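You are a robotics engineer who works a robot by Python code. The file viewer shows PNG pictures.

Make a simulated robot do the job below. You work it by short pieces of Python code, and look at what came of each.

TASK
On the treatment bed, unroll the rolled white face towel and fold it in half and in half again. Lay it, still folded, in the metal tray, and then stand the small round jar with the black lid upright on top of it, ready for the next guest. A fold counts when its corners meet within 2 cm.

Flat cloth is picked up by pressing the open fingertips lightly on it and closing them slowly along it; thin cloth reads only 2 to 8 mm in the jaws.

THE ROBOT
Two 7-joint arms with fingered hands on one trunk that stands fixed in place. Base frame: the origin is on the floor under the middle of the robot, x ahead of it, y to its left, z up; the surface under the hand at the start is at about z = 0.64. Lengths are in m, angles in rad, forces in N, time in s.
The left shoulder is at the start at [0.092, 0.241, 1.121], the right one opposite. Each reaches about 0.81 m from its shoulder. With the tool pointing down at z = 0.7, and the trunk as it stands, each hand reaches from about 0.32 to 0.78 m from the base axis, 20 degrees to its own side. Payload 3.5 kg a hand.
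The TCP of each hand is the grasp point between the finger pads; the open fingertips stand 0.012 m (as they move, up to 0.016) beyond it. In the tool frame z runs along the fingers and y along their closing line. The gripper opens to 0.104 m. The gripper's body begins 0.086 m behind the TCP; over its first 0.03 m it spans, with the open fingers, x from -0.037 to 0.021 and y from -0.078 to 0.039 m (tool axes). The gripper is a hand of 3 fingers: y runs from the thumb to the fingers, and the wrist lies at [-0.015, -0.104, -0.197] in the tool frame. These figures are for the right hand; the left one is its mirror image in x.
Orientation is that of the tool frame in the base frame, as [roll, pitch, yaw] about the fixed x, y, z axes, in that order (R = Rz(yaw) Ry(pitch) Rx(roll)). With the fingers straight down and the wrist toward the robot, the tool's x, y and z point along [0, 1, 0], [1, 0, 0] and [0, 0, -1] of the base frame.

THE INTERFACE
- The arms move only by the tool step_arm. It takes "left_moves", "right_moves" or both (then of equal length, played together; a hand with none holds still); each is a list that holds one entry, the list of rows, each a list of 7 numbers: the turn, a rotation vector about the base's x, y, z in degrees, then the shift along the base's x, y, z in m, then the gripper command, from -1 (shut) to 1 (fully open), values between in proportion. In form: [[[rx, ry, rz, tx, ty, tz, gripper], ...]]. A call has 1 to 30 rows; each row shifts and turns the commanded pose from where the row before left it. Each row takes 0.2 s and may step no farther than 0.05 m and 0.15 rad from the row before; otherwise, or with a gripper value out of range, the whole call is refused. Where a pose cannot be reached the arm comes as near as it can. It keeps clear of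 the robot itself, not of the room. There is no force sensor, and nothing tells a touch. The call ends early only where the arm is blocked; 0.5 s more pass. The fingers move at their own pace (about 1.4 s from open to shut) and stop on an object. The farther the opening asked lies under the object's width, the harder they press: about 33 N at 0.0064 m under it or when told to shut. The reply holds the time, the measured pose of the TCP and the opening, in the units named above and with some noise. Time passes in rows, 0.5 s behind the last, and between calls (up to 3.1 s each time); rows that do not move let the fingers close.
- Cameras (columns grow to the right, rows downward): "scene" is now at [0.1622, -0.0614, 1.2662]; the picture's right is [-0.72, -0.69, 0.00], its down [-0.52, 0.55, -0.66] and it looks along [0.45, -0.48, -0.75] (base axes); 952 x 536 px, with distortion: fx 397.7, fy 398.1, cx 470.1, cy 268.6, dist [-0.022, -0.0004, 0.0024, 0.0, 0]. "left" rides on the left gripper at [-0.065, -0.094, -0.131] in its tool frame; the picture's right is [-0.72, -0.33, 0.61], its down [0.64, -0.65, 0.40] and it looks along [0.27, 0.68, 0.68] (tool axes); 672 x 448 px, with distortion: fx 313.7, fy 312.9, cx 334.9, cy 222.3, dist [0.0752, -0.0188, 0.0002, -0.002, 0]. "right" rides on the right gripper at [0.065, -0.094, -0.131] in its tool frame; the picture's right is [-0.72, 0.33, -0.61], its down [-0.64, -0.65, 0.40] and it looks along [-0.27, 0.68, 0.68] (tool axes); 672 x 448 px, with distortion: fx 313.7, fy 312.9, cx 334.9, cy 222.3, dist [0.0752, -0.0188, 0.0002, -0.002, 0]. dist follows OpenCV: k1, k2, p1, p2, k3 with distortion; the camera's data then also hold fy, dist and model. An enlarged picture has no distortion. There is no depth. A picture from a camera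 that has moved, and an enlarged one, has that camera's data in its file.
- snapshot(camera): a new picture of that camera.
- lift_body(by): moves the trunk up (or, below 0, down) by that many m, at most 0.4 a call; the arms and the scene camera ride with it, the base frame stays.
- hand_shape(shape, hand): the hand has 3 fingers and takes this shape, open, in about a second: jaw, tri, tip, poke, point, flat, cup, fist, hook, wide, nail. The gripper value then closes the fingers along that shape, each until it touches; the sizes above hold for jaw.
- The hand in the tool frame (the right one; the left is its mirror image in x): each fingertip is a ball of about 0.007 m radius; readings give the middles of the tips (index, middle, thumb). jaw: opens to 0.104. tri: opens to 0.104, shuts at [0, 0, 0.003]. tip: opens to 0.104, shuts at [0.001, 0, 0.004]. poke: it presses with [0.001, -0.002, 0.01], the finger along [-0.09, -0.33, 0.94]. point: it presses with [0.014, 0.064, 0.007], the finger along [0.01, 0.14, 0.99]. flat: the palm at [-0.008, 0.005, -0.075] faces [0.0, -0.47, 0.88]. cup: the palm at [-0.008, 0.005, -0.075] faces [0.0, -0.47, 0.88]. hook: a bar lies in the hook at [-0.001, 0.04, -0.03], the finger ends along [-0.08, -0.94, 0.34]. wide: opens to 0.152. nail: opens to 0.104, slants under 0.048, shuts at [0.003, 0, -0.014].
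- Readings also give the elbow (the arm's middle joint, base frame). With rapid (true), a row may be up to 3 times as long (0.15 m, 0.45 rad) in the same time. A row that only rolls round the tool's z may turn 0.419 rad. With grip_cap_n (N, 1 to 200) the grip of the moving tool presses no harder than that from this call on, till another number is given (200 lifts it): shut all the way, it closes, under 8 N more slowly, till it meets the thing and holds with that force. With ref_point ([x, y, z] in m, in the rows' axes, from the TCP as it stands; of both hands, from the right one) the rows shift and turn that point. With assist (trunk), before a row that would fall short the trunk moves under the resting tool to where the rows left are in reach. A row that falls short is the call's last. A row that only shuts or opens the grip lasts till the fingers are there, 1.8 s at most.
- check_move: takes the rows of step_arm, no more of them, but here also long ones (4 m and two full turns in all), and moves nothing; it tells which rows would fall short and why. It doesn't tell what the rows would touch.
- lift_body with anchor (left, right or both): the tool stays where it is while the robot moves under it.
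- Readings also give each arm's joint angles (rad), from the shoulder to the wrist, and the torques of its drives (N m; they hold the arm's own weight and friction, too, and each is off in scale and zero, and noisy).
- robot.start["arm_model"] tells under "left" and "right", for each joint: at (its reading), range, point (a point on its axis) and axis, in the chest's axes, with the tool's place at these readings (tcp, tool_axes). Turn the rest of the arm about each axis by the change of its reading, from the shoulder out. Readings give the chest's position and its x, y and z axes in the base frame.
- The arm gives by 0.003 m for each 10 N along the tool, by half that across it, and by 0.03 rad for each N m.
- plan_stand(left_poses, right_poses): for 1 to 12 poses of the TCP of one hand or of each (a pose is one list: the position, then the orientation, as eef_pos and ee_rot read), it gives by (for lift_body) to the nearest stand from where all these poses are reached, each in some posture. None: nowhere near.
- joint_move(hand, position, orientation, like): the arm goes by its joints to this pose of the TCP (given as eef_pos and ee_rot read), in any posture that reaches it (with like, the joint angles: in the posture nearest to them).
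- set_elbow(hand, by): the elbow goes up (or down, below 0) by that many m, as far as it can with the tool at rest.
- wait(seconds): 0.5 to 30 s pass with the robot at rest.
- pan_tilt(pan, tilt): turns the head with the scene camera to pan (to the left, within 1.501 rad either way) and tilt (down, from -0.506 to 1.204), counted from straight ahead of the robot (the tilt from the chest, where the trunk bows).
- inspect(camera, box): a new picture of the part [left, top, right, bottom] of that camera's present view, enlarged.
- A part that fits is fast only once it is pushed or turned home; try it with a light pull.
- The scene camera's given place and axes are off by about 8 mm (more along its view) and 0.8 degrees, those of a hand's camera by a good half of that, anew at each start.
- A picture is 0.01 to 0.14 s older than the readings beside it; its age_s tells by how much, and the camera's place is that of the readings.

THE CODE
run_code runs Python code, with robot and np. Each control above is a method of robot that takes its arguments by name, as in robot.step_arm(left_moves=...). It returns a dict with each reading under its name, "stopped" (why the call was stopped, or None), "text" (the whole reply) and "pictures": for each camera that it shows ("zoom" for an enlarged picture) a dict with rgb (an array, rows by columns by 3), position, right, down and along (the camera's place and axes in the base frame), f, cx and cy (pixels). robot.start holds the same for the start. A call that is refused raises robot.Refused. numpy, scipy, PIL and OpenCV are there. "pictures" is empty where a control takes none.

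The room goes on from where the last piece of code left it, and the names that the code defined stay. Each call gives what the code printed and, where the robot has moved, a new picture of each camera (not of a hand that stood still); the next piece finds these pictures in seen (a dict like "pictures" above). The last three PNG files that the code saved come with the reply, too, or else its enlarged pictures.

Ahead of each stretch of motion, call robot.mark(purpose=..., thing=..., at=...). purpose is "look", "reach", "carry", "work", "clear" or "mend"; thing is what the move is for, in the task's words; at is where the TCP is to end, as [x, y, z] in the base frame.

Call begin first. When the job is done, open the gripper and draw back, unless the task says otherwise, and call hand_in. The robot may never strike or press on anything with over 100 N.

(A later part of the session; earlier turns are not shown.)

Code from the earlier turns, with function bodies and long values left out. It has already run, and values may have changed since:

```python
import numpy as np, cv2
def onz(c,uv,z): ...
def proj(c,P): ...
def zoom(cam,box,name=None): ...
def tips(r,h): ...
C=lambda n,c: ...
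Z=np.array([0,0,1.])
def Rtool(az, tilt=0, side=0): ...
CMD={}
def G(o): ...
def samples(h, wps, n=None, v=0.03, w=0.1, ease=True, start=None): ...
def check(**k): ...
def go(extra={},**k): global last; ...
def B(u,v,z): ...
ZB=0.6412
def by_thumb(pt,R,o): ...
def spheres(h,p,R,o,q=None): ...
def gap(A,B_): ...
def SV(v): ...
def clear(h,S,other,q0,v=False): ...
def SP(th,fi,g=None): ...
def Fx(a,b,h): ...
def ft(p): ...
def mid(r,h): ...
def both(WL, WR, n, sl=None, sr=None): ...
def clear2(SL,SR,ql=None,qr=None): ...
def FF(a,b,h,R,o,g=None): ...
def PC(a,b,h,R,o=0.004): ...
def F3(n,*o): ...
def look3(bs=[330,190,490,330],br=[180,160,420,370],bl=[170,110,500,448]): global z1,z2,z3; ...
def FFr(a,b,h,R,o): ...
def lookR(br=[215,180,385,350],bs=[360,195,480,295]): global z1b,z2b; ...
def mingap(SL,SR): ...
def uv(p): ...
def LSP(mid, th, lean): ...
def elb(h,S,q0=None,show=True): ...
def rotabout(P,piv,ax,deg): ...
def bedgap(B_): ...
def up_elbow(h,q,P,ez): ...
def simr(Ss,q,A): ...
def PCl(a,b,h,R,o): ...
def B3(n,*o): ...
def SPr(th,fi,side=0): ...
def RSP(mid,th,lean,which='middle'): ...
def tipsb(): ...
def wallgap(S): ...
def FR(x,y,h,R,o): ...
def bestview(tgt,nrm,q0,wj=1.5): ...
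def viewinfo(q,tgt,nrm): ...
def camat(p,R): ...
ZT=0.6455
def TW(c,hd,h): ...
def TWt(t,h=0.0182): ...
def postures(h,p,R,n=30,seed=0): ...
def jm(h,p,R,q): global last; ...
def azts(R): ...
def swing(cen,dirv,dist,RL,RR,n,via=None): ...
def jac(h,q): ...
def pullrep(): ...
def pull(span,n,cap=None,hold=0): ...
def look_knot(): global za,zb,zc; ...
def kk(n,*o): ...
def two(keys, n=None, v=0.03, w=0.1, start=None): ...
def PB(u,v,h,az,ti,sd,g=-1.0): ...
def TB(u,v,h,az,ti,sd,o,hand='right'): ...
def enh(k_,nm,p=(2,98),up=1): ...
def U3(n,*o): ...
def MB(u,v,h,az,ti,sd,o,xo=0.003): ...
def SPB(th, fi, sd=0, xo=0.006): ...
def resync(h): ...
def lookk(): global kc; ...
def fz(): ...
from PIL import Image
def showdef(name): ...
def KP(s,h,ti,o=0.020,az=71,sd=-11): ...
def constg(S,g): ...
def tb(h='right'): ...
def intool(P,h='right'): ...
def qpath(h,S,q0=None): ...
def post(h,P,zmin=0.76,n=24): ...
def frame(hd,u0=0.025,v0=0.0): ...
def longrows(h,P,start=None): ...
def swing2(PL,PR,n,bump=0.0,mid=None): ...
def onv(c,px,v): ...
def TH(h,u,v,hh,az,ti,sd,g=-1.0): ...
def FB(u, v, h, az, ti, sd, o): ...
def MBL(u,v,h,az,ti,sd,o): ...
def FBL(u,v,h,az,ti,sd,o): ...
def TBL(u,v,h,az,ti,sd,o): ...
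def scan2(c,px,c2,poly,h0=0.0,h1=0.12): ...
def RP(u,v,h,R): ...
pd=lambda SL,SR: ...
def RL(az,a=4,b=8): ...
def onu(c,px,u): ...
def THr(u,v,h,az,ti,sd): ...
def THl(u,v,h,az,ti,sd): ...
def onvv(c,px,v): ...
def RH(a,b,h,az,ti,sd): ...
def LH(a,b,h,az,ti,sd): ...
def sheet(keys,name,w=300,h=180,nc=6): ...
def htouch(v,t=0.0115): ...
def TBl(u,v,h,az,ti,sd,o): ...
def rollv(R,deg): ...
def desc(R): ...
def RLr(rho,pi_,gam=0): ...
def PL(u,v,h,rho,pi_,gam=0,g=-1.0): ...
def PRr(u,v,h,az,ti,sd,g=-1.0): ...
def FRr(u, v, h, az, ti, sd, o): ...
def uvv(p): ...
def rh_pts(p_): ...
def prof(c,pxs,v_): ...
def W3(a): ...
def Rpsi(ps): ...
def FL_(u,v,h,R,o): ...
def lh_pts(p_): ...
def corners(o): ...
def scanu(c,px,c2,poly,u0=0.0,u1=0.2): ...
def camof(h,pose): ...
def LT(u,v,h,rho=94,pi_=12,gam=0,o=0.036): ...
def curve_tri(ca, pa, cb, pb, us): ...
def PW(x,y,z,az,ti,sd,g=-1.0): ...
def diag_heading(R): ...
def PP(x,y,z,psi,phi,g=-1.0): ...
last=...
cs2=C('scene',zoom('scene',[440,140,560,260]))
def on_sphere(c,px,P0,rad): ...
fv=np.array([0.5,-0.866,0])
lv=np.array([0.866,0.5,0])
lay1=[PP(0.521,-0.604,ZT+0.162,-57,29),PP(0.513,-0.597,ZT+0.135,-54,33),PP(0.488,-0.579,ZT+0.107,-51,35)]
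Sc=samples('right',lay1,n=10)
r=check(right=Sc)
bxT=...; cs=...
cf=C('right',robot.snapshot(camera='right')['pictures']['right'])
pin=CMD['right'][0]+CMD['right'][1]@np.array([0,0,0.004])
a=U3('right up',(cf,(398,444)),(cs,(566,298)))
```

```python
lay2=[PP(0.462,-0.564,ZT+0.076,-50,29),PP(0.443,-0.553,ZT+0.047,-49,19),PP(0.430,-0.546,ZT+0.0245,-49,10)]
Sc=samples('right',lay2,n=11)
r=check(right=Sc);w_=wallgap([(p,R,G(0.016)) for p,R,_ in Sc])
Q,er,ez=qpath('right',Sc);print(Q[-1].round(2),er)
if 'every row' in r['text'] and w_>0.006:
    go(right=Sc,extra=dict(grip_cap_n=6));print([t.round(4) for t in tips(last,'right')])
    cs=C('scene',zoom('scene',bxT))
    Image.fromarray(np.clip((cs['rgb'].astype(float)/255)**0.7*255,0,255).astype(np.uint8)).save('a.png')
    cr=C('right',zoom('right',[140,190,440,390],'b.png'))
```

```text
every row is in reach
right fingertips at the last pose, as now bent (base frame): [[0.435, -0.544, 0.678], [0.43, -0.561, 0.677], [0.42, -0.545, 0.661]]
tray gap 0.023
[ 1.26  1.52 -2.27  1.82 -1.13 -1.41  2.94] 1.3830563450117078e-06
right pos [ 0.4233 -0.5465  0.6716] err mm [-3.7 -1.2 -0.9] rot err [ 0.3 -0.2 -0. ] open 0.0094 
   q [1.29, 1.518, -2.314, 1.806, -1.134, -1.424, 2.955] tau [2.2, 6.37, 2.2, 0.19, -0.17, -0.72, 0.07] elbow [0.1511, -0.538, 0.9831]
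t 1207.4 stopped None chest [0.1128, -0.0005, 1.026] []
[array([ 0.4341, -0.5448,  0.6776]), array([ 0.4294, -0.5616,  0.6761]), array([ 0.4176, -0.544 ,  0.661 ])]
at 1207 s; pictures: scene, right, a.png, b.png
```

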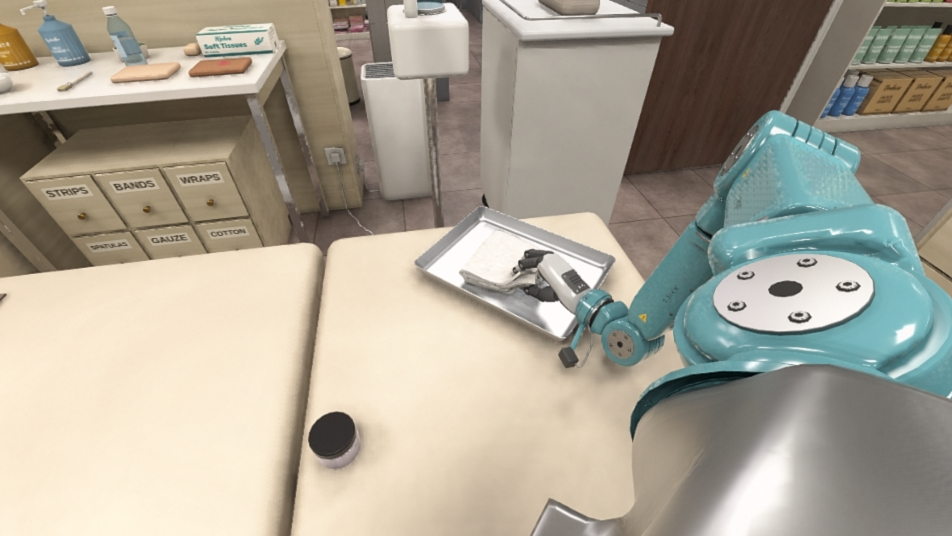

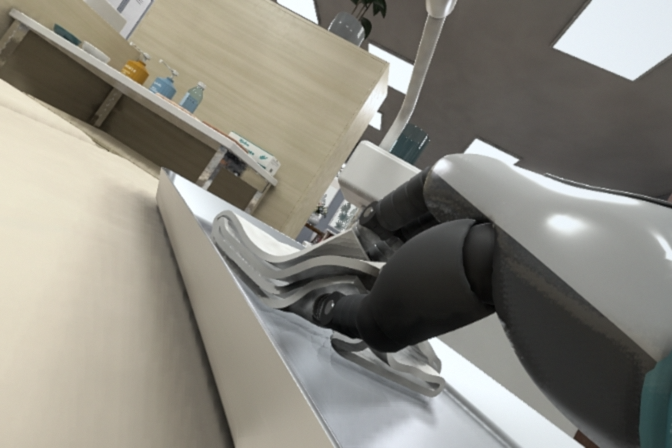

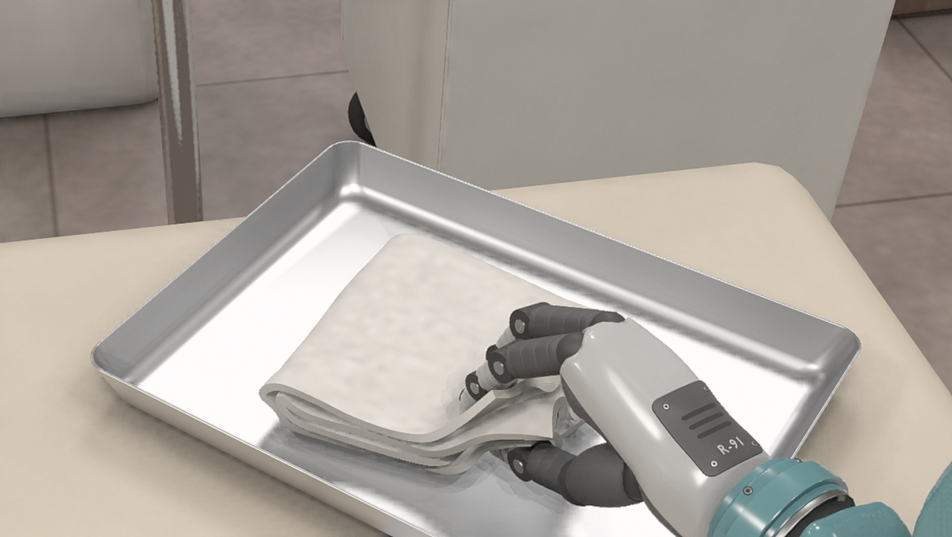

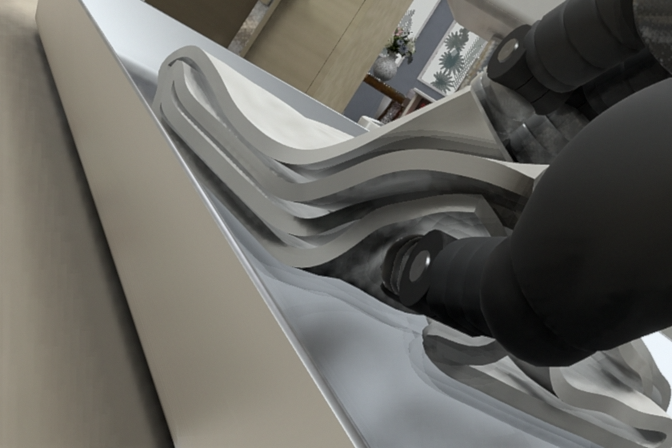

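```python
def TT(x,y,z,psi,phi,o):
    R=PP(0,0,0,psi,phi)[1];return (by_thumb(np.array([x,y,z]),R,o),R,G(o))
Rn=CMD['right'][1];st=(CMD['right'][0],Rn,G(0.010))
th0=CMD['right'][0]+Rn@np.array([0,-0.012,0.003]);print(th0.round(4))
Sd=samples('right',[TT(0.4185,-0.5425,0.6580,-49,10,0.028),TT(0.410,-0.538,0.6565,-48,12,0.048),TT(0.385,-0.527,0.6565,-47,16,0.060),TT(0.368,-0.520,0.662,-47,20,0.064)],start=st,n=13)
r=check(right=Sd);w_=wallgap(Sd)
Q,er,ez=qpath('right',Sd);print(Q[-1].round(2),er)
A=np.array([spheres('right',s[0],s[1],(s[2]+1)*0.052) for s in Sd]);print('floor gap',(A[:,:30,2]-A[:,:30,3]).min(1).round(4)-ZT)
if 'every row' in r['text'] and w_>0.006:
    robot.mark(purpose='clear',thing='folded towel in the tray',at=[float(x) for x in Sd[-1][0]])
    go(right=Sd);print([t.round(4) for t in tips(last,'right')])
    cs=C('scene',zoom('scene',[455,220,575,315]))
    Image.fromarray(np.clip((cs['rgb'].astype(float)/255)**0.7*255,0,255).astype(np.uint8)).save('a.png')
    cr=C('right',zoom('right',[160,190,400,380],'b.png'))
```

```text
[ 0.4225 -0.542   0.6615]
every row is in reach
right fingertips at the last pose, as now bent (base frame): [[0.401, -0.535, 0.694], [0.397, -0.551, 0.691], [0.383, -0.532, 0.68]]
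tray gap 0.002
[ 1.31  1.76 -2.25  1.98 -1.23 -1.15  2.98] 3.7589916670877516e-07
floor gap [0.0081 0.0066 0.005  0.0048 0.0041 0.0041 0.004  0.0039 0.0048 0.0063 0.0079 0.009  0.0095]
at 1207 s; pictures: scene
```

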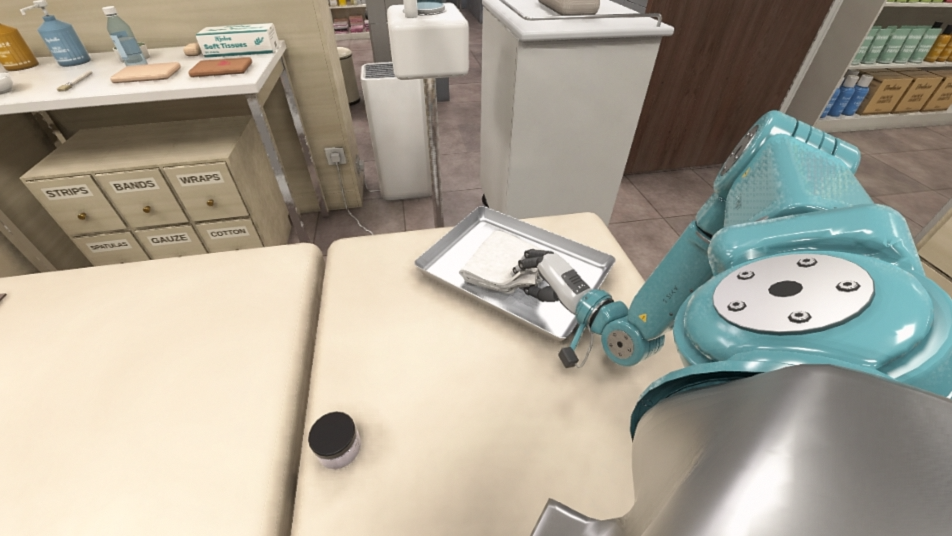

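```python
Sd=samples('right',[TT(0.4185,-0.5435,0.6580,-48,11,0.028),TT(0.410,-0.542,0.6565,-46,15,0.046),TT(0.388,-0.537,0.6565,-44,22,0.056),TT(0.371,-0.533,0.663,-44,27,0.058)],start=st,n=13)
r=check(right=Sd);w_=wallgap(Sd)
Q,er,ez=qpath('right',Sd);print(Q[-1].round(2),er)
A=np.array([spheres('right',s[0],s[1],(s[2]+1)*0.052) for s in Sd]);print('floor gap',((A[:,:30,2]-A[:,:30,3]).min(1)-ZT).round(4));print('finger z',(A[:,:20,2]-A[:,:20,3]).min(1).round(3))
if 'every row' in r['text'] and w_>0.008:
    robot.mark(purpose='clear',thing='folded towel in the tray',at=[float(x) for x in Sd[-1][0]])
    go(right=Sd);print([t.round(4) for t in tips(last,'right')])
    cs=C('scene',zoom('scene',[455,220,575,315]))
    Image.fromarray(np.clip((cs['rgb'].astype(float)/255)**0.7*255,0,255).astype(np.uint8)).save('a.png')
    cr=C('right',zoom('right',[160,190,400,380],'b.png'))
```

```text
right hand would fall short: row 9 (row 9: joint 3, 7 at its end (1 is at the shoulder); short by 0.005 m and 0.035 rad; another posture of the arm reaches the last pose; with assist the robot looks for a place from which the rows are in reach)
right fingertips at the last pose, as now bent (base frame): [[0.405, -0.547, 0.689], [0.402, -0.563, 0.685], [0.386, -0.545, 0.676]]
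tray gap 0.009
[ 2.2   2.25 -2.55  1.93 -1.57 -0.31  2.99] 0.0016865793843163523
floor gap [0.008  0.006  0.0054 0.0049 0.004  0.0039 0.0038 0.0038 0.0041 0.0056 0.008  0.0098 0.0105]
finger z [0.673 0.679 0.684 0.687 0.689 0.69  0.69  0.69  0.69  0.69  0.691 0.692 0.692]
at 1207 s; pictures: scene
```

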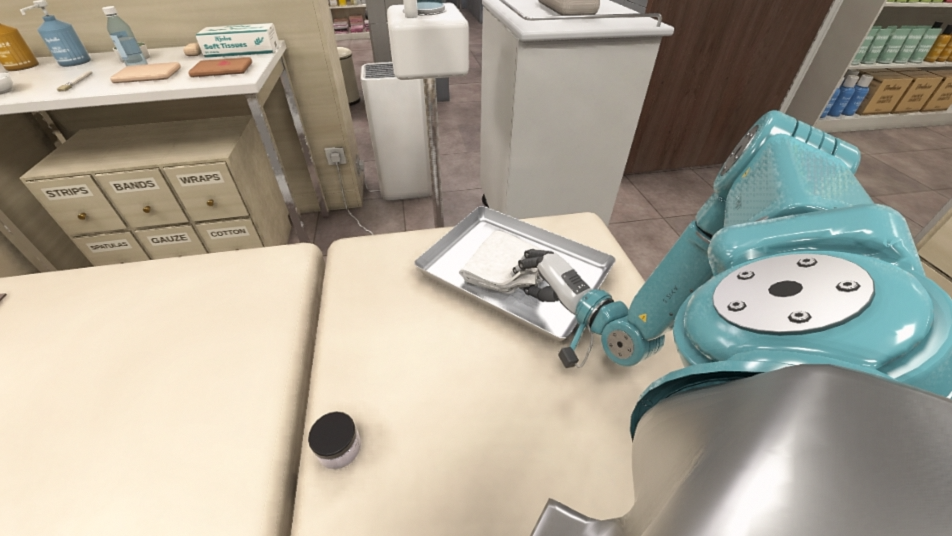

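```python
import io,contextlib
def azts(R):
    y=R[:,1];az=np.degrees(np.arctan2(y[1],y[0]));ti=np.degrees(np.arcsin(y[2]));R1=Rtool(az,ti,0);M=R1.T@R;return round(az,1),round(ti,1),round(np.degrees(np.arctan2(M[0,2],M[2,2])),1)
print(azts(Rn))
def TA(x,y,z,az,ti,sd,o):
    R=Rtool(az,ti,sd);return (by_thumb(np.array([x,y,z]),R,o),R,G(o))
res=[]
for az in (-20,-28,-36,-44):
  for ti in (30,38,46):
    for sd in (-12,-4,4,12):
        S=samples('right',[TA(0.372,-0.535,0.662,az,ti,sd,0.056)],start=st,n=5,ease=False)
        Q,er,ez=qpath('right',S)
        with contextlib.redirect_stdout(io.StringIO()): w_=wallgap(S[-2:])
        res.append((az,ti,sd,round(w_,3),round(er,4),Q[-1].round(2).tolist()))
for a in res:
    if a[3]>0.006: print(a)
```

```text
(np.float64(-29.3), np.float64(49.7), np.float64(12.5))
(-20, 30, -12, np.float64(0.019), np.float64(0.0), [1.35, 1.78, -2.09, 2.17, -0.69, -1.06, 2.2])
(-20, 30, -4, np.float64(0.017), np.float64(0.0), [1.32, 1.83, -2.07, 2.11, -0.85, -0.9, 2.41])
(-20, 30, 4, np.float64(0.016), np.float64(0.0), [1.31, 1.85, -2.07, 2.03, -1.07, -0.78, 2.7])
(-20, 30, 12, np.float64(0.014), np.float64(0.0), [1.66, 1.94, -2.31, 1.93, -1.39, -0.58, 2.99])
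(-20, 38, -12, np.float64(0.013), np.float64(0.0), [1.34, 1.72, -2.2, 2.13, -0.86, -1.25, 2.34])
(-20, 38, -4, np.float64(0.011), np.float64(0.0), [1.32, 1.77, -2.19, 2.08, -1.01, -1.11, 2.54])
(-20, 38, 4, np.float64(0.009), np.float64(0.0), [1.31, 1.8, -2.18, 2.0, -1.19, -1.01, 2.78])
(-20, 38, 12, np.float64(0.007), np.float64(0.0006), [1.94, 2.03, -2.56, 1.91, -1.55, -0.65, 2.99])
(-20, 46, -12, np.float64(0.008), np.float64(0.0), [1.31, 1.62, -2.29, 2.08, -0.96, -1.47, 2.45])
(-28, 30, -12, np.float64(0.022), np.float64(0.0), [1.39, 1.73, -2.11, 2.2, -0.54, -1.21, 2.15])
(-28, 30, -4, np.float64(0.02), np.float64(0.0), [1.35, 1.79, -2.09, 2.16, -0.67, -1.04, 2.33])
(-28, 30, 4, np.float64(0.017), np.float64(0.0), [1.33, 1.83, -2.09, 2.09, -0.85, -0.9, 2.57])
(-28, 30, 12, np.float64(0.015), np.float64(0.0), [1.32, 1.85, -2.1, 2.01, -1.09, -0.81, 2.86])
(-28, 38, -12, np.float64(0.017), np.float64(0.0), [1.37, 1.66, -2.21, 2.17, -0.7, -1.39, 2.28])
(-28, 38, -4, np.float64(0.014), np.float64(0.0), [1.35, 1.73, -2.2, 2.13, -0.84, -1.24, 2.45])
(-28, 38, 4, np.float64(0.011), np.float64(0.0), [1.33, 1.77, -2.2, 2.07, -1.0, -1.12, 2.66])
(-28, 38, 12, np.float64(0.009), np.float64(0.0), [1.31, 1.78, -2.2, 1.98, -1.18, -1.05, 2.91])
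(-28, 46, -12, np.float64(0.012), np.float64(0.0), [1.33, 1.57, -2.28, 2.12, -0.8, -1.6, 2.39])
(-28, 46, -4, np.float64(0.009), np.float64(0.0), [1.32, 1.63, -2.28, 2.08, -0.94, -1.47, 2.54])
(-36, 30, -12, np.float64(0.019), np.float64(0.0), [1.42, 1.67, -2.12, 2.22, -0.4, -1.36, 2.13])
(-36, 30, -4, np.float64(0.023), np.float64(0.0), [1.39, 1.75, -2.11, 2.19, -0.52, -1.19, 2.28])
(-36, 30, 4, np.float64(0.02), np.float64(0.0), [1.35, 1.8, -2.1, 2.15, -0.68, -1.04, 2.48])
(-36, 30, 12, np.float64(0.016), np.float64(0.0), [1.33, 1.83, -2.12, 2.08, -0.88, -0.93, 2.73])
(-36, 38, -12, np.float64(0.014), np.float64(0.0), [1.39, 1.6, -2.2, 2.19, -0.54, -1.54, 2.26])
(-36, 38, -4, np.float64(0.018), np.float64(0.0), [1.37, 1.67, -2.21, 2.17, -0.68, -1.39, 2.4])
(-36, 38, 4, np.float64(0.014), np.float64(0.0), [1.35, 1.73, -2.21, 2.12, -0.82, -1.25, 2.58])
(-36, 38, 12, np.float64(0.011), np.float64(0.0), [1.33, 1.76, -2.22, 2.05, -0.99, -1.16, 2.79])
(-36, 46, -12, np.float64(0.009), np.float64(0.0), [1.34, 1.5, -2.26, 2.14, -0.64, -1.73, 2.37])
(-36, 46, -4, np.float64(0.013), np.float64(0.0), [1.33, 1.57, -2.28, 2.12, -0.77, -1.6, 2.49])
(-36, 46, 4, np.float64(0.009), np.float64(0.0), [1.31, 1.63, -2.29, 2.07, -0.91, -1.49, 2.65])
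(-44, 30, -12, np.float64(0.015), np.float64(0.0), [1.46, 1.61, -2.12, 2.22, -0.26, -1.51, 2.15])
(-44, 30, -4, np.float64(0.019), np.float64(0.0), [1.43, 1.69, -2.12, 2.22, -0.38, -1.34, 2.27])
(-44, 30, 4, np.float64(0.023), np.float64(0.0), [1.39, 1.76, -2.12, 2.19, -0.52, -1.19, 2.43])
(-44, 30, 12, np.float64(0.019), np.float64(0.0), [1.36, 1.8, -2.14, 2.13, -0.7, -1.07, 2.64])
(-44, 38, -12, np.float64(0.01), np.float64(0.0), [1.42, 1.53, -2.19, 2.2, -0.39, -1.68, 2.26])
(-44, 38, -4, np.float64(0.014), np.float64(0.0), [1.4, 1.61, -2.2, 2.19, -0.52, -1.53, 2.38])
(-44, 38, 4, np.float64(0.018), np.float64(0.0), [1.37, 1.67, -2.22, 2.16, -0.67, -1.4, 2.53])
(-44, 38, 12, np.float64(0.014), np.float64(0.0), [1.35, 1.72, -2.23, 2.11, -0.82, -1.29, 2.71])
(-44, 46, -4, np.float64(0.009), np.float64(0.0), [1.34, 1.51, -2.25, 2.14, -0.61, -1.74, 2.47])
(-44, 46, 4, np.float64(0.013), np.float64(0.0), [1.32, 1.57, -2.28, 2.11, -0.75, -1.62, 2.6])
(-44, 46, 12, np.float64(0.009), np.float64(0.0), [1.31, 1.61, -2.3, 2.06, -0.9, -1.53, 2.76])
at 1207 s; pictures: none, as the robot has not moved
```

```python
Sd=samples('right',[TA(0.4185,-0.5430,0.6580,-29,49,11,0.028),TA(0.410,-0.5415,0.6565,-28,46,6,0.048),TA(0.388,-0.537,0.6565,-27,40,-1,0.060),TA(0.370,-0.534,0.663,-26,36,-6,0.062)],start=st,n=13)
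r=check(right=Sd);w_=wallgap(Sd)
Q,er,ez=qpath('right',Sd);print(Q[-1].round(2),er)
A=np.array([spheres('right',s[0],s[1],(s[2]+1)*0.052) for s in Sd]);print('floor gap',((A[:,:30,2]-A[:,:30,3]).min(1)-ZT).round(4));print('finger z',(A[:,:20,2]-A[:,:20,3]).min(1).round(3),'cam z',A[:,-3,2].min())
if 'every row' in r['text'] and w_>0.008:
    robot.mark(purpose='clear',thing='folded towel in the tray',at=[float(x) for x in Sd[-1][0]])
    go(right=Sd);print([t.round(4) for t in tips(last,'right')])
    cs=C('scene',zoom('scene',[455,220,575,315]))
    Image.fromarray(np.clip((cs['rgb'].astype(float)/255)**0.7*255,0,255).astype(np.uint8)).save('a.png')
    cr=C('right',zoom('right',[160,190,400,380],'b.png'))
```

```text
every row is in reach
right fingertips at the last pose, as now bent (base frame): [[0.407, -0.547, 0.69], [0.4, -0.563, 0.692], [0.386, -0.545, 0.679]]
tray gap 0.014
[ 1.36  1.76 -2.18  2.15 -0.8  -1.18  2.38] 5.079740765412308e-07
floor gap [0.0079 0.0055 0.0054 0.0048 0.004  0.004  0.0038 0.0038 0.0041 0.0058 0.0081 0.0098 0.0105]
finger z [0.674 0.681 0.686 0.69  0.693 0.694 0.695 0.696 0.696 0.697 0.698 0.699 0.699] cam z 0.694043997812867
right pos [ 0.3949 -0.5467  0.6874] err mm [-1.3 -0.3 -0.3] rot err [-0.2 -0.3 -0. ] open 0.0604 
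   q [1.323, 1.747, -2.155, 2.143, -0.813, -1.196, 2.402] tau [1.3, 5.71, 3.54, 1.12, -0.43, -0.75, 0.03] elbow [0.0989, -0.5416, 1.0239]
t 1210.5 stopped None chest [0.1132, 0.0005, 1.0266] []
[array([ 0.4276, -0.5562,  0.7067]), array([ 0.4188, -0.5705,  0.7072]), array([ 0.368 , -0.5342,  0.6624])]
at 1210 s; pictures: scene, right, a.png, b.png
```

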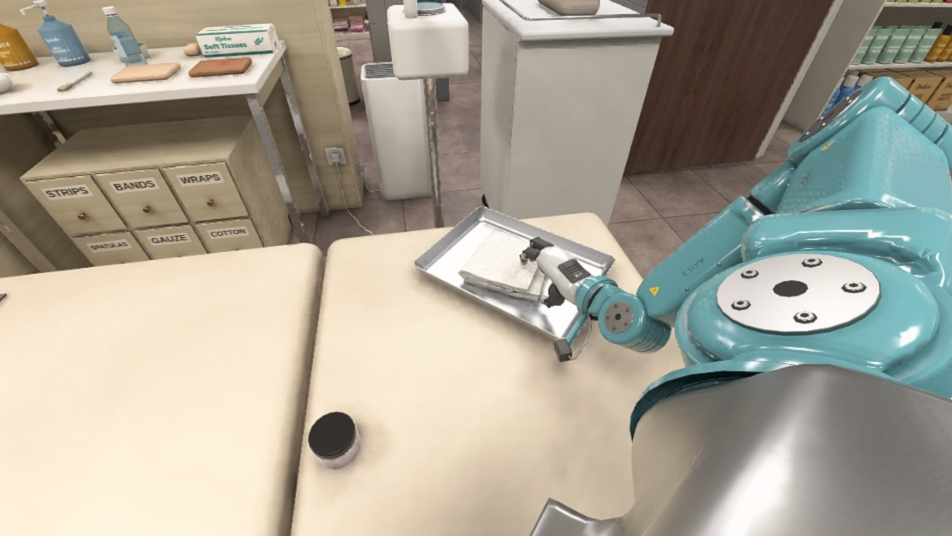

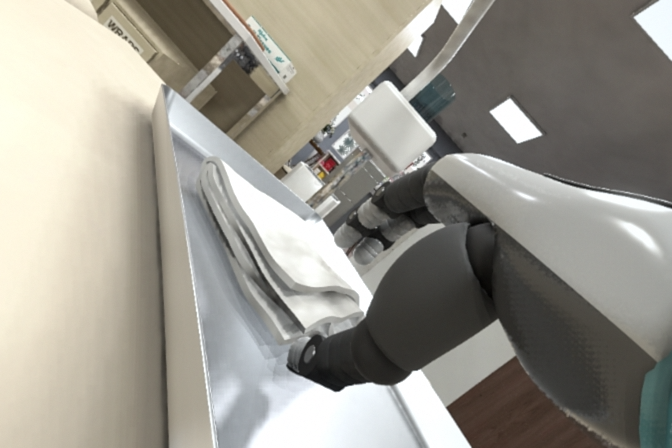

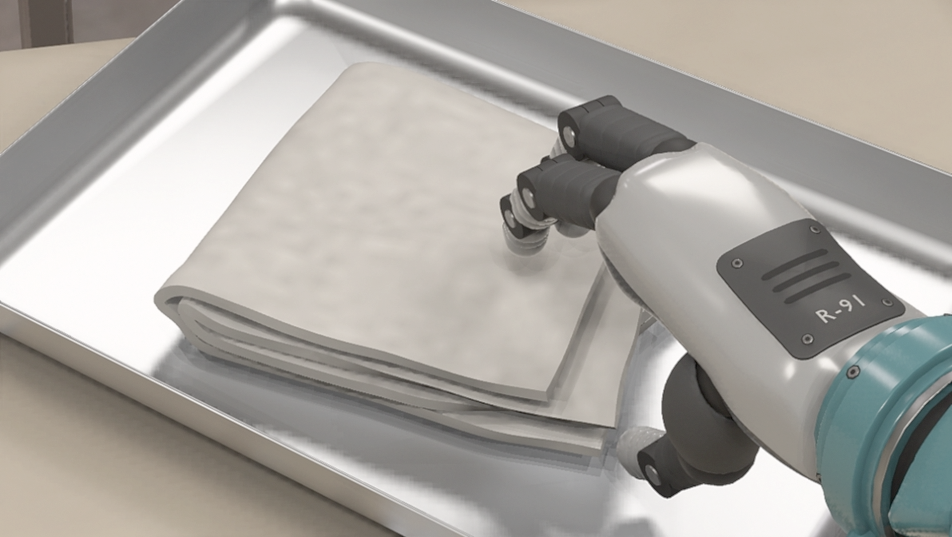

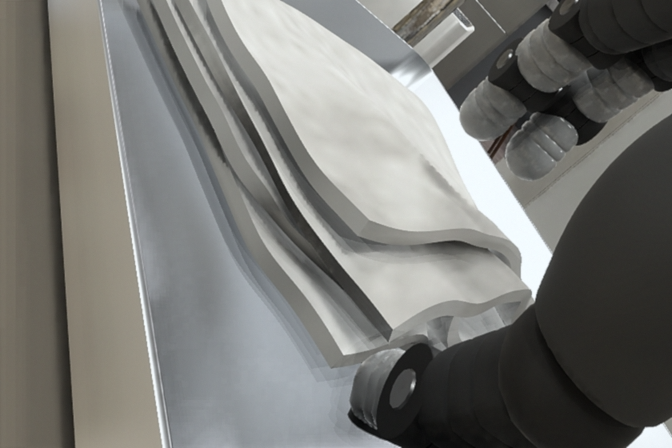

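```python
cs2=C('scene',zoom('scene',[515,278,555,308]))
Image.fromarray(np.clip((cs2['rgb'].astype(float)/255)**0.8*255,0,255).astype(np.uint8)).save('a.png')
cr2=C('right',zoom('right',[255,270,345,355],'b.png'))
print(np.array(cr2['position']).round(3),np.array(cs2['position']).round(3))
```

```text
[ 0.294 -0.405  0.734] [ 0.203 -0.07   1.181]
at 1210 s; pictures: a.png, b.png
```

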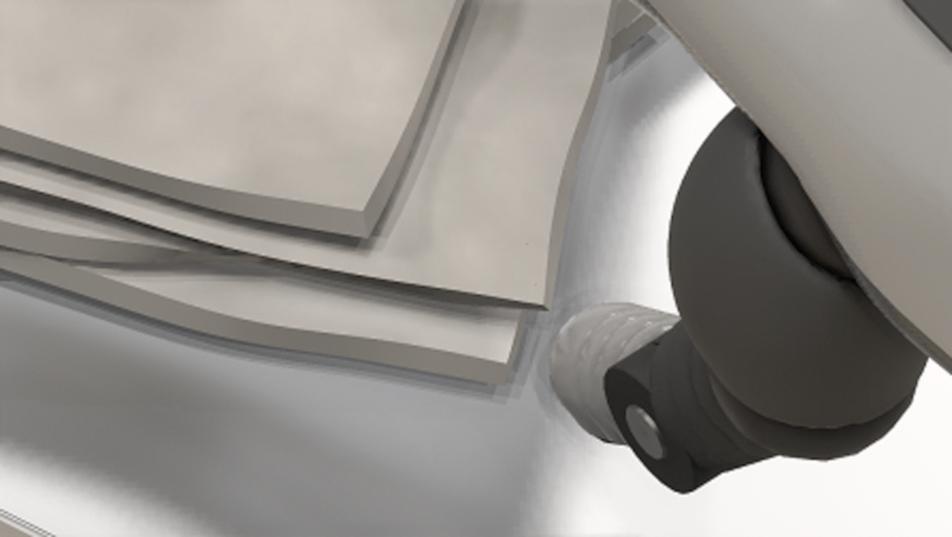

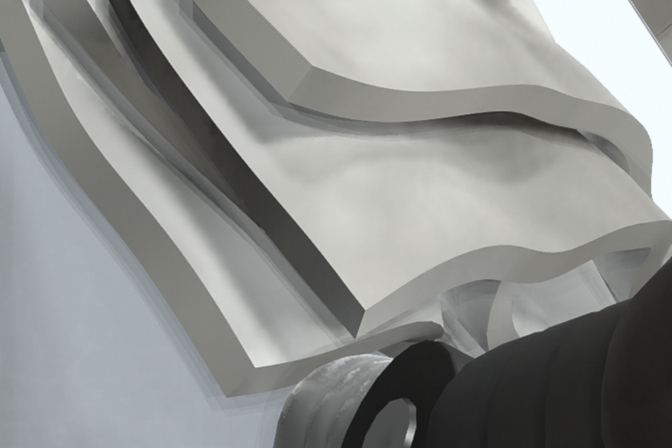

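```python
def T3(name,*obs):
    with contextlib.redirect_stdout(io.StringIO()) as f: P=U3(name,*obs)
    print(name,np.array([P[0],P[1],P[2]-ZT]).round(4),f.getvalue().split(']')[-2]+']');return np.array(P)
def pairs(P):
    ks=list(P)
    for i in range(len(ks)):
        for j in range(i+1,len(ks)):
            d=P[ks[i]]-P[ks[j]];print(ks[i],ks[j],'plan %.4f  3d %.4f'%(np.hypot(d[0],d[1]),np.linalg.norm(d)),d.round(4))
K1t=T3('K1 top',(cr2,(311,66)),(cs2,(364,211)));K1b=T3('K1 bot',(cr2,(288,101)),(cs2,(365,238)))
K3t=T3('K3 top',(cr2,(364,309)),(cs2,(545,303)));K3b=T3('K3 bot',(cr2,(356,338)),(cs2,(551,310)))
K2t=T3('K2 top',(cr2,(254,368)),(cs2,(507,364)));K2b=T3('K2 bot',(cr2,(228,396)),(cs2,(511,383)))
pairs(dict(K1=(K1t+K1b)/2,K3=(K3t+K3b)/2,K2=(K2t+K2b)/2))
for z in (0.0075,0.012,0.017,0.022):
    print(z,onz(cr2,(311,66),ZT+z).round(4),onz(cs2,(364,211),ZT+z).round(4),'|',onz(cr2,(364,309),ZT+z).round(4),onz(cs2,(545,303),ZT+z).round(4))
```

```text
K1 top [ 0.4004 -0.5277  0.032 ]  [0.0008, 0.0008]
K1 bot [ 0.3997 -0.5281  0.0277]  [0.0012, 0.0012]
K3 top [ 0.3784 -0.5335  0.0244]  [0.0008, 0.0008]
K3 bot [ 0.3783 -0.5359  0.0211]  [0.001, 0.001]
K2 top [ 0.3822 -0.5347  0.0105]  [0.001, 0.001]
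K2 bot [ 0.3818 -0.5354  0.0065]  [0.0007, 0.0007]
K1 K3 plan 0.0227  3d 0.0238 [0.0217 0.0068 0.0071]
K1 K2 plan 0.0194  3d 0.0289 [0.018  0.0072 0.0214]
K3 K2 plan 0.0037  3d 0.0147 [-0.0037  0.0004  0.0143]
0.0075 [ 0.4463 -0.5822  0.653 ] [ 0.4104 -0.549   0.653 ] | [ 0.4001 -0.5683  0.653 ] [ 0.3847 -0.548   0.653 ]
0.012 [ 0.4379 -0.5724  0.6575] [ 0.4086 -0.5449  0.6575] | [ 0.3943 -0.5593  0.6575] [ 0.3832 -0.5439  0.6575]
0.017 [ 0.4285 -0.5615  0.6625] [ 0.4067 -0.5404  0.6625] | [ 0.3878 -0.5492  0.6625] [ 0.3814 -0.5394  0.6625]
0.022 [ 0.4192 -0.5506  0.6675] [ 0.4047 -0.5358  0.6675] | [ 0.3812 -0.5392  0.6675] [ 0.3797 -0.5348  0.6675]
at 1210 s; pictures: none, as the robot has not moved
```

```python
cs3=C('scene',zoom('scene',[452,262,492,292]))
Image.fromarray(np.clip((cs3['rgb'].astype(float)/255)**0.8*255,0,255).astype(np.uint8)).save('a.png')
cr3=C('right',zoom('right',[180,145,270,235],'b.png'))
cr4=C('right',zoom('right',[285,305,345,350]))
Image.fromarray(np.clip((cr4['rgb'].astype(float)/255)**0.7*255,0,255).astype(np.uint8)).save('c.png')
```

```text
at 1210 s; pictures: a.png, b.png, c.png
```

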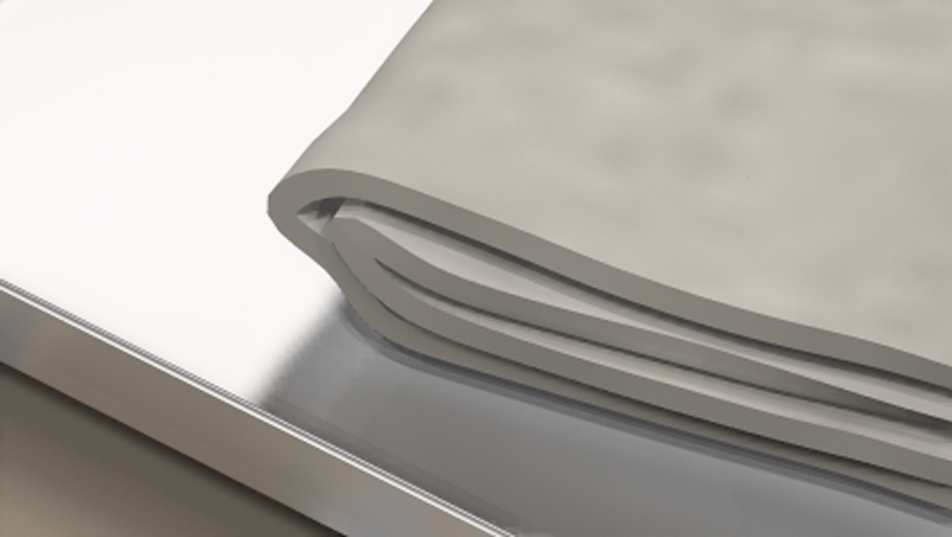

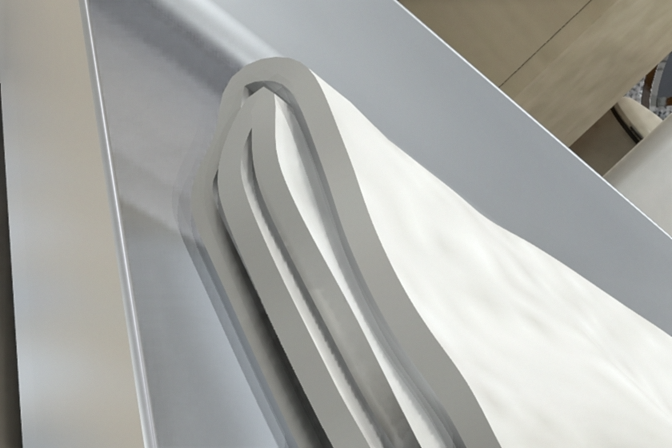

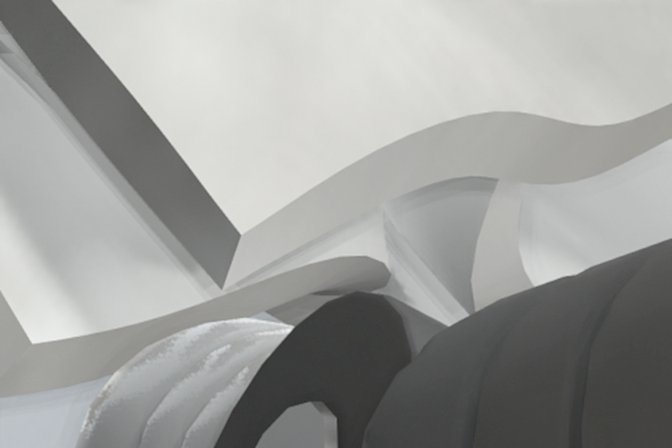

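```python
tp=tips(last,'right')
print('thumb in cs2',proj(cs2,tp[2]).round(0),'cr2',proj(cr2,tp[2]).round(0))
print('index in cs',proj(cs,tp[0]).round(0),'cr',proj(cr,tp[0]).round(0),proj(cr,tp[1]).round(0))
im=cs['rgb'].copy()
for t in tp:
    q=proj(cs,t)[0];rr=0.007*cs['f']/((t-np.array(cs['position']))@cs['along']);cv2.circle(im,(int(round(q[0])),int(round(q[1]))),int(rr),(255,0,0),1)
Image.fromarray(im[130:537,420:900]).resize((960,814),Image.LANCZOS).save('a.png')
for az,ti,sd in ((0,6,0),(0,6,-12),(10,6,-12),(0,6,-24),(10,6,-24),(-10,6,-10),(5,12,-18)):
    S=samples('right',[TA(0.378,-0.540,0.69,(az-26)/2,(ti+36)/2,sd,0.04),TA(0.383,-0.547,0.667,az,ti,sd,0.022)],n=10)
    Q,er,ez=qpath('right',S);print(az,ti,sd,Q[-1].round(2),'q6max',Q[:,5].max().round(2),round(er,4))
```

```text
thumb in cs2 [[625. 377.]] cr2 [[340. 452.]]
index in cs [[526. 237.]] cr [[477. 113.]] [[518. 154.]]
0 6 0 [ 1.09  1.87 -1.61  1.88 -0.76 -0.02  2.32] q6max -0.02 0.0
0 6 -12 [ 0.98  1.87 -1.53  2.03 -0.17 -0.33  1.62] q6max -0.33 0.0
10 6 -12 [ 0.99  1.88 -1.55  1.97 -0.5  -0.16  1.82] q6max -0.16 0.0
0 6 -24 [ 1.22  1.82 -1.73  2.14 -0.11 -0.65  1.38] q6max -0.65 0.0
10 6 -24 [ 1.14  1.86 -1.7   2.1  -0.3  -0.46  1.44] q6max -0.46 0.0
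-10 6 -10 [ 1.05  1.86 -1.56  2.06  0.01 -0.46  1.59] q6max -0.46 0.0
5 12 -18 [ 1.21  1.88 -1.79  2.06 -0.56 -0.43  1.82] q6max -0.43 0.0
at 1210 s; pictures: a.png
```

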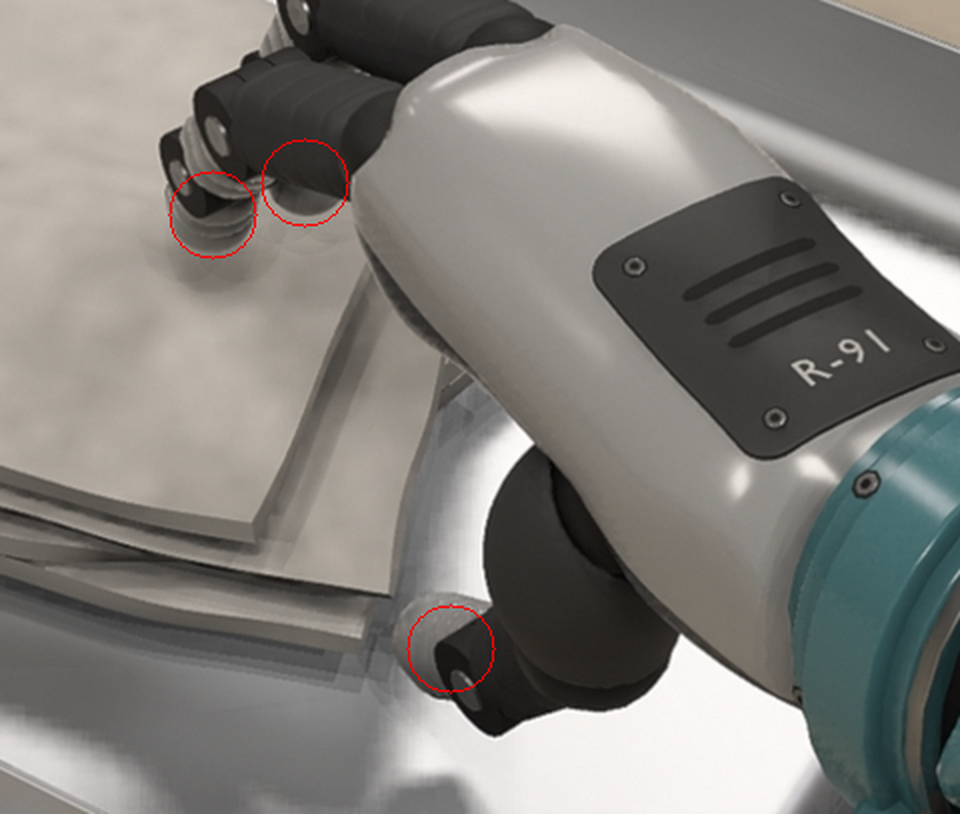

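```python
AZ=(5,12,-16)
Se=samples('right',[TA(0.368,-0.537,ZT+0.036,-18,28,-9,0.052),TA(0.382,-0.548,ZT+0.042,-2,16,-14,0.036),TA(0.3845,-0.5490,ZT+0.031,*AZ,0.032),TA(0.3845,-0.5490,ZT+0.0225,*AZ,0.032)],n=14)
r=check(right=Se);w_=wallgap(Se)
Q,er,ez=qpath('right',Se);print(Q[-1].round(2),Q[:,5].max().round(2),er)
A=np.array([spheres('right',s[0],s[1],(s[2]+1)*0.052) for s in Se]);print((A[:,[0,10,20],:3]-[0,0,ZT]).round(3)[::2].tolist())
if 'every row' in r['text'] and w_>0.008:
    robot.mark(purpose='mend',thing='top ply of the folded towel (true its corner)',at=[float(x) for x in Se[-1][0]])
    go(right=Se);print([(t-[0,0,ZT]).round(4) for t in tips(last,'right')])
    cs=C('scene',zoom('scene',[455,220,575,315]))
    Image.fromarray(np.clip((cs['rgb'].astype(float)/255)**0.8*255,0,255).astype(np.uint8)).save('a.png')
    cr=C('right',zoom('right',[200,200,420,380],'b.png'))
```

```text
every row is in reach
right fingertips at the last pose, as now bent (base frame): [[0.442, -0.539, 0.678], [0.443, -0.556, 0.683], [0.367, -0.551, 0.664]]
tray gap 0.015
[ 1.15  1.87 -1.72  2.03 -0.59 -0.37  1.88] -0.37 9.270118685884202e-07
[[[0.428, -0.556, 0.062], [0.42, -0.57, 0.063], [0.37, -0.534, 0.019]], [[0.427, -0.552, 0.065], [0.42, -0.567, 0.067], [0.368, -0.535, 0.03]], [[0.426, -0.549, 0.064], [0.42, -0.564, 0.067], [0.368, -0.538, 0.037]], [[0.428, -0.547, 0.06], [0.424, -0.563, 0.063], [0.373, -0.543, 0.04]], [[0.431, -0.545, 0.056], [0.428, -0.561, 0.059], [0.38, -0.547, 0.042]], [[0.43, -0.542, 0.049], [0.43, -0.558, 0.053], [0.383, -0.549, 0.039]], [[0.429, -0.54, 0.034], [0.43, -0.556, 0.039], [0.385, -0.549, 0.027]]]
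right pos [ 0.4054 -0.5475  0.6755] err mm [-0.8 -1.2 -0.1] rot err [ 0.2 -0.4 -0.2] open 0.0334 
   q [1.129, 1.876, -1.712, 2.037, -0.63, -0.384, 1.934] tau [2.03, 7.88, 4.27, -0.03, -0.16, -0.47, 0.1] elbow [0.0837, -0.5357, 1.0591]
t 1213.6 stopped None chest [0.113, -0.0003, 1.0266] []
[array([ 0.4288, -0.5403,  0.0299]), array([ 0.4286, -0.5579,  0.0339]), array([ 0.3828, -0.5496,  0.0221])]
at 1214 s; pictures: scene, right, a.png, b.png
```

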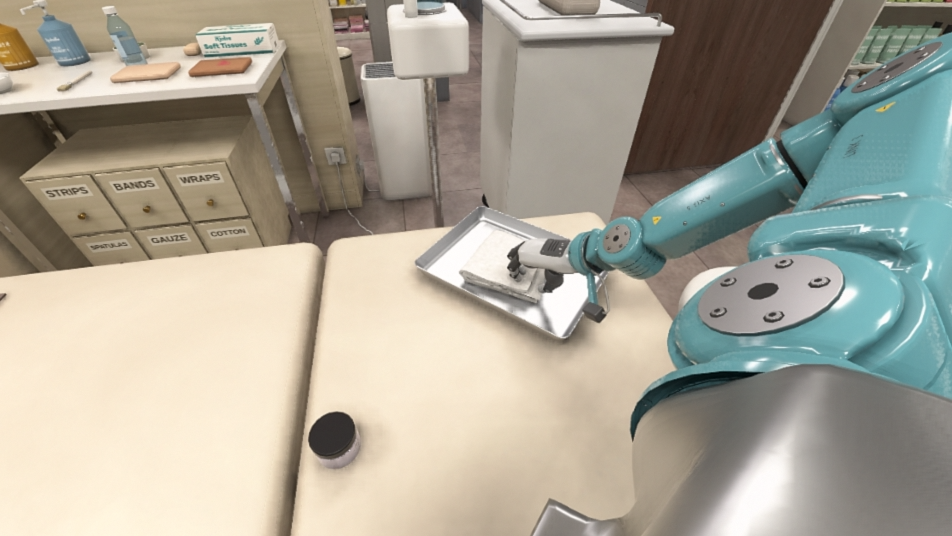

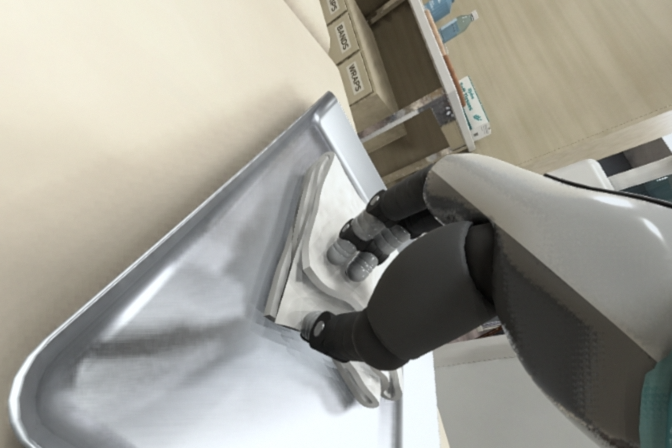

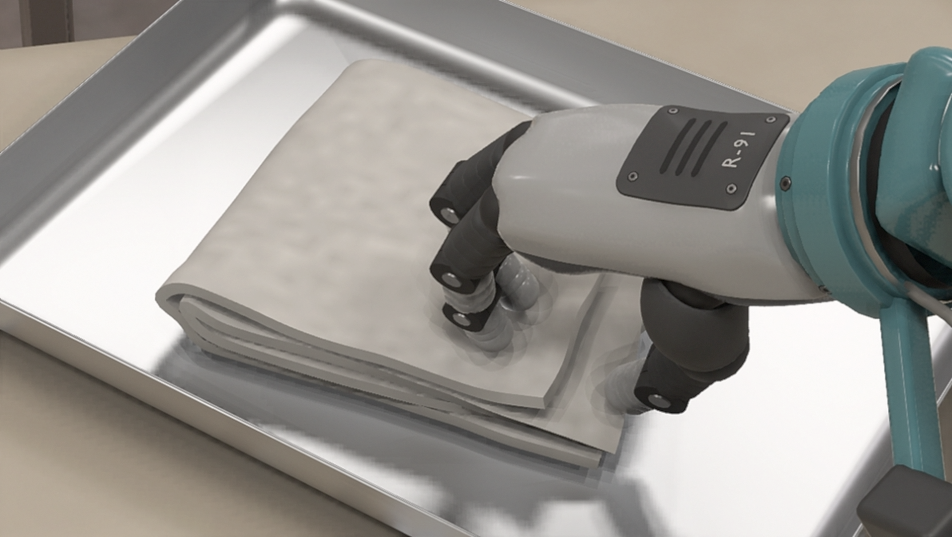

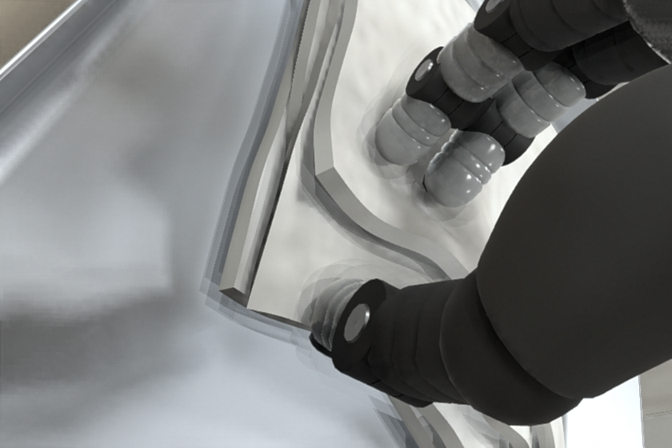

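```python
Sf=[TA(0.3850,-0.5490,ZT+0.0222,*AZ,0.032-0.00335*i) for i in range(1,5)]
robot.mark(purpose='mend',thing='top ply of the folded towel (true its corner)',at=[float(x) for x in Sf[-1][0]])
go(right=Sf);print([(t-[0,0,ZT]).round(4) for t in tips(last,'right')])
cs=C('scene',zoom('scene',[455,220,575,315]))
Image.fromarray(np.clip((cs['rgb'].astype(float)/255)**0.8*255,0,255).astype(np.uint8)).save('a.png')
cr=C('right',zoom('right',[200,200,420,380],'b.png'))
```

```text
right pos [ 0.3989 -0.5471  0.6729] err mm [-1.3 -0.3 -1. ] rot err [ 0.2 -0.4 -0.3] open 0.0215 
   q [1.143, 1.883, -1.742, 2.039, -0.667, -0.387, 1.962] tau [1.37, 8.49, 4.44, 0.21, -0.05, -0.35, 0.02] elbow [0.0799, -0.5348, 1.0599]
t 1214.8 stopped None chest [0.113, -0.0003, 1.0265] []
[array([ 0.4132, -0.5414,  0.0262]), array([ 0.4165, -0.5568,  0.0303]), array([ 0.3875, -0.5466,  0.024 ])]
at 1215 s; pictures: scene, right, a.png, b.png
```

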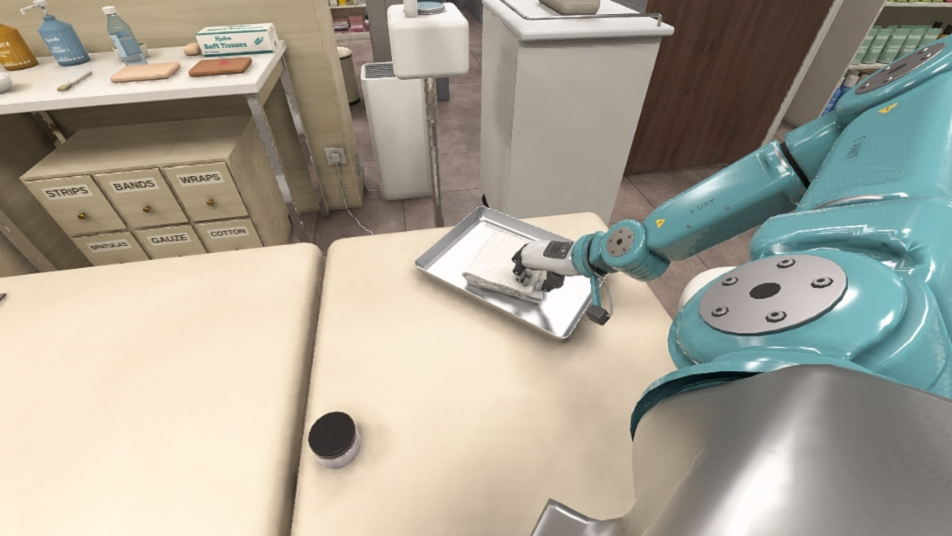

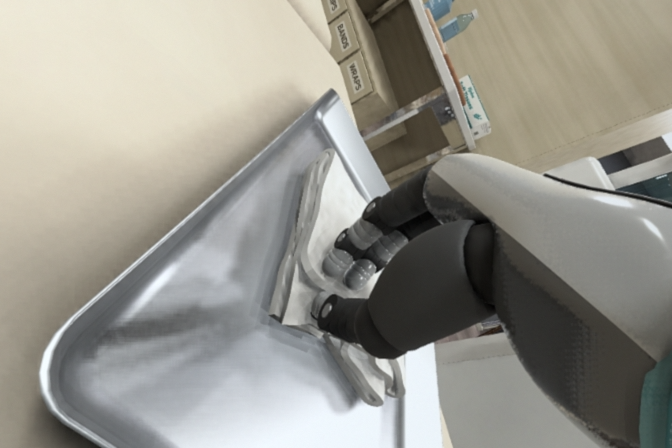

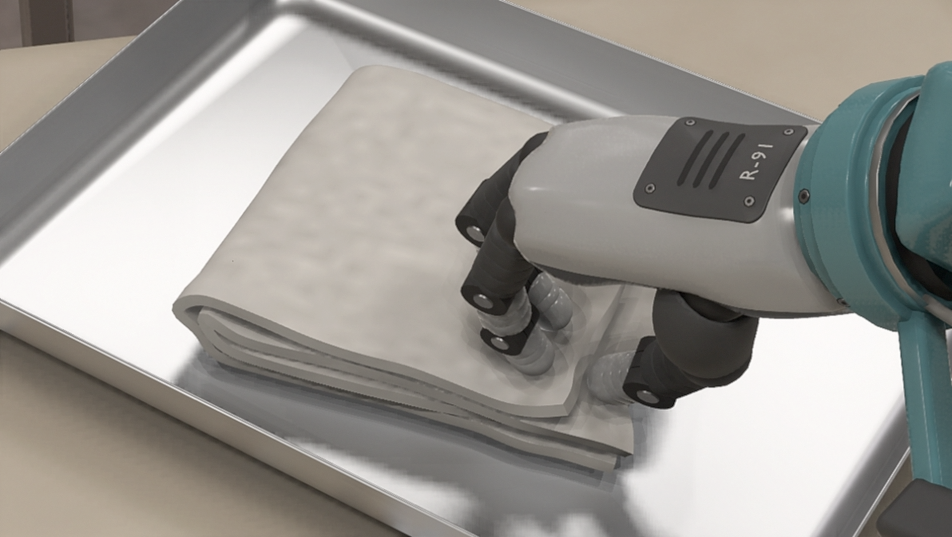

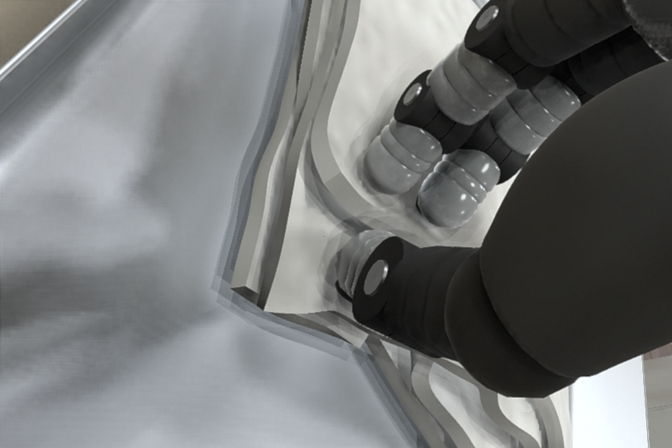

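```python
pc,Rc,_=CMD['right'];yv=Rc[:,1].copy();yv[2]=0;yv/=np.linalg.norm(yv)
Sg=[(pc+yv*0.002,Rc,G(0.014)),(pc+yv*0.004,Rc,G(0.009)),(pc+yv*0.006+Z*0.0005,Rc,G(0.004)),(pc+yv*0.006+Z*0.0005,Rc,-1.0)]
robot.mark(purpose='mend',thing='top ply of the folded towel (true its corner)',at=[float(x) for x in Sg[-1][0]])
go(right=Sg,extra=dict(grip_cap_n=6));last=robot.wait(seconds=0.5);print(last['right_opening'],[(t-[0,0,ZT]).round(4) for t in tips(last,'right')])
def shots(bs=[455,220,575,315],br=[200,200,420,380]):
    global cs,cr
    cs=C('scene',zoom('scene',bs))
    Image.fromarray(np.clip((cs['rgb'].astype(float)/255)**0.8*255,0,255).astype(np.uint8)).save('a.png')
    cr=C('right',zoom('right',br,'b.png'))
shots()
```

```text
right pos [ 0.404  -0.5468  0.6727] err mm [-2.2 -0.5 -1.7] rot err [ 0.2 -0.4 -0.3] open 0.0099 
   q [1.131, 1.873, -1.719, 2.037, -0.635, -0.387, 1.937] tau [2.08, 8.69, 4.24, 0.16, -0.13, -0.37, 0.07] elbow [0.0846, -0.5373, 1.0602]
t 1216.5 stopped None chest [0.113, -0.0003, 1.0266] []
0.0103 [array([ 0.413 , -0.5414,  0.0251]), array([ 0.415 , -0.5578,  0.0297]), array([ 0.3977, -0.547 ,  0.0255])]
at 1217 s; pictures: scene, right, a.png, b.png
```

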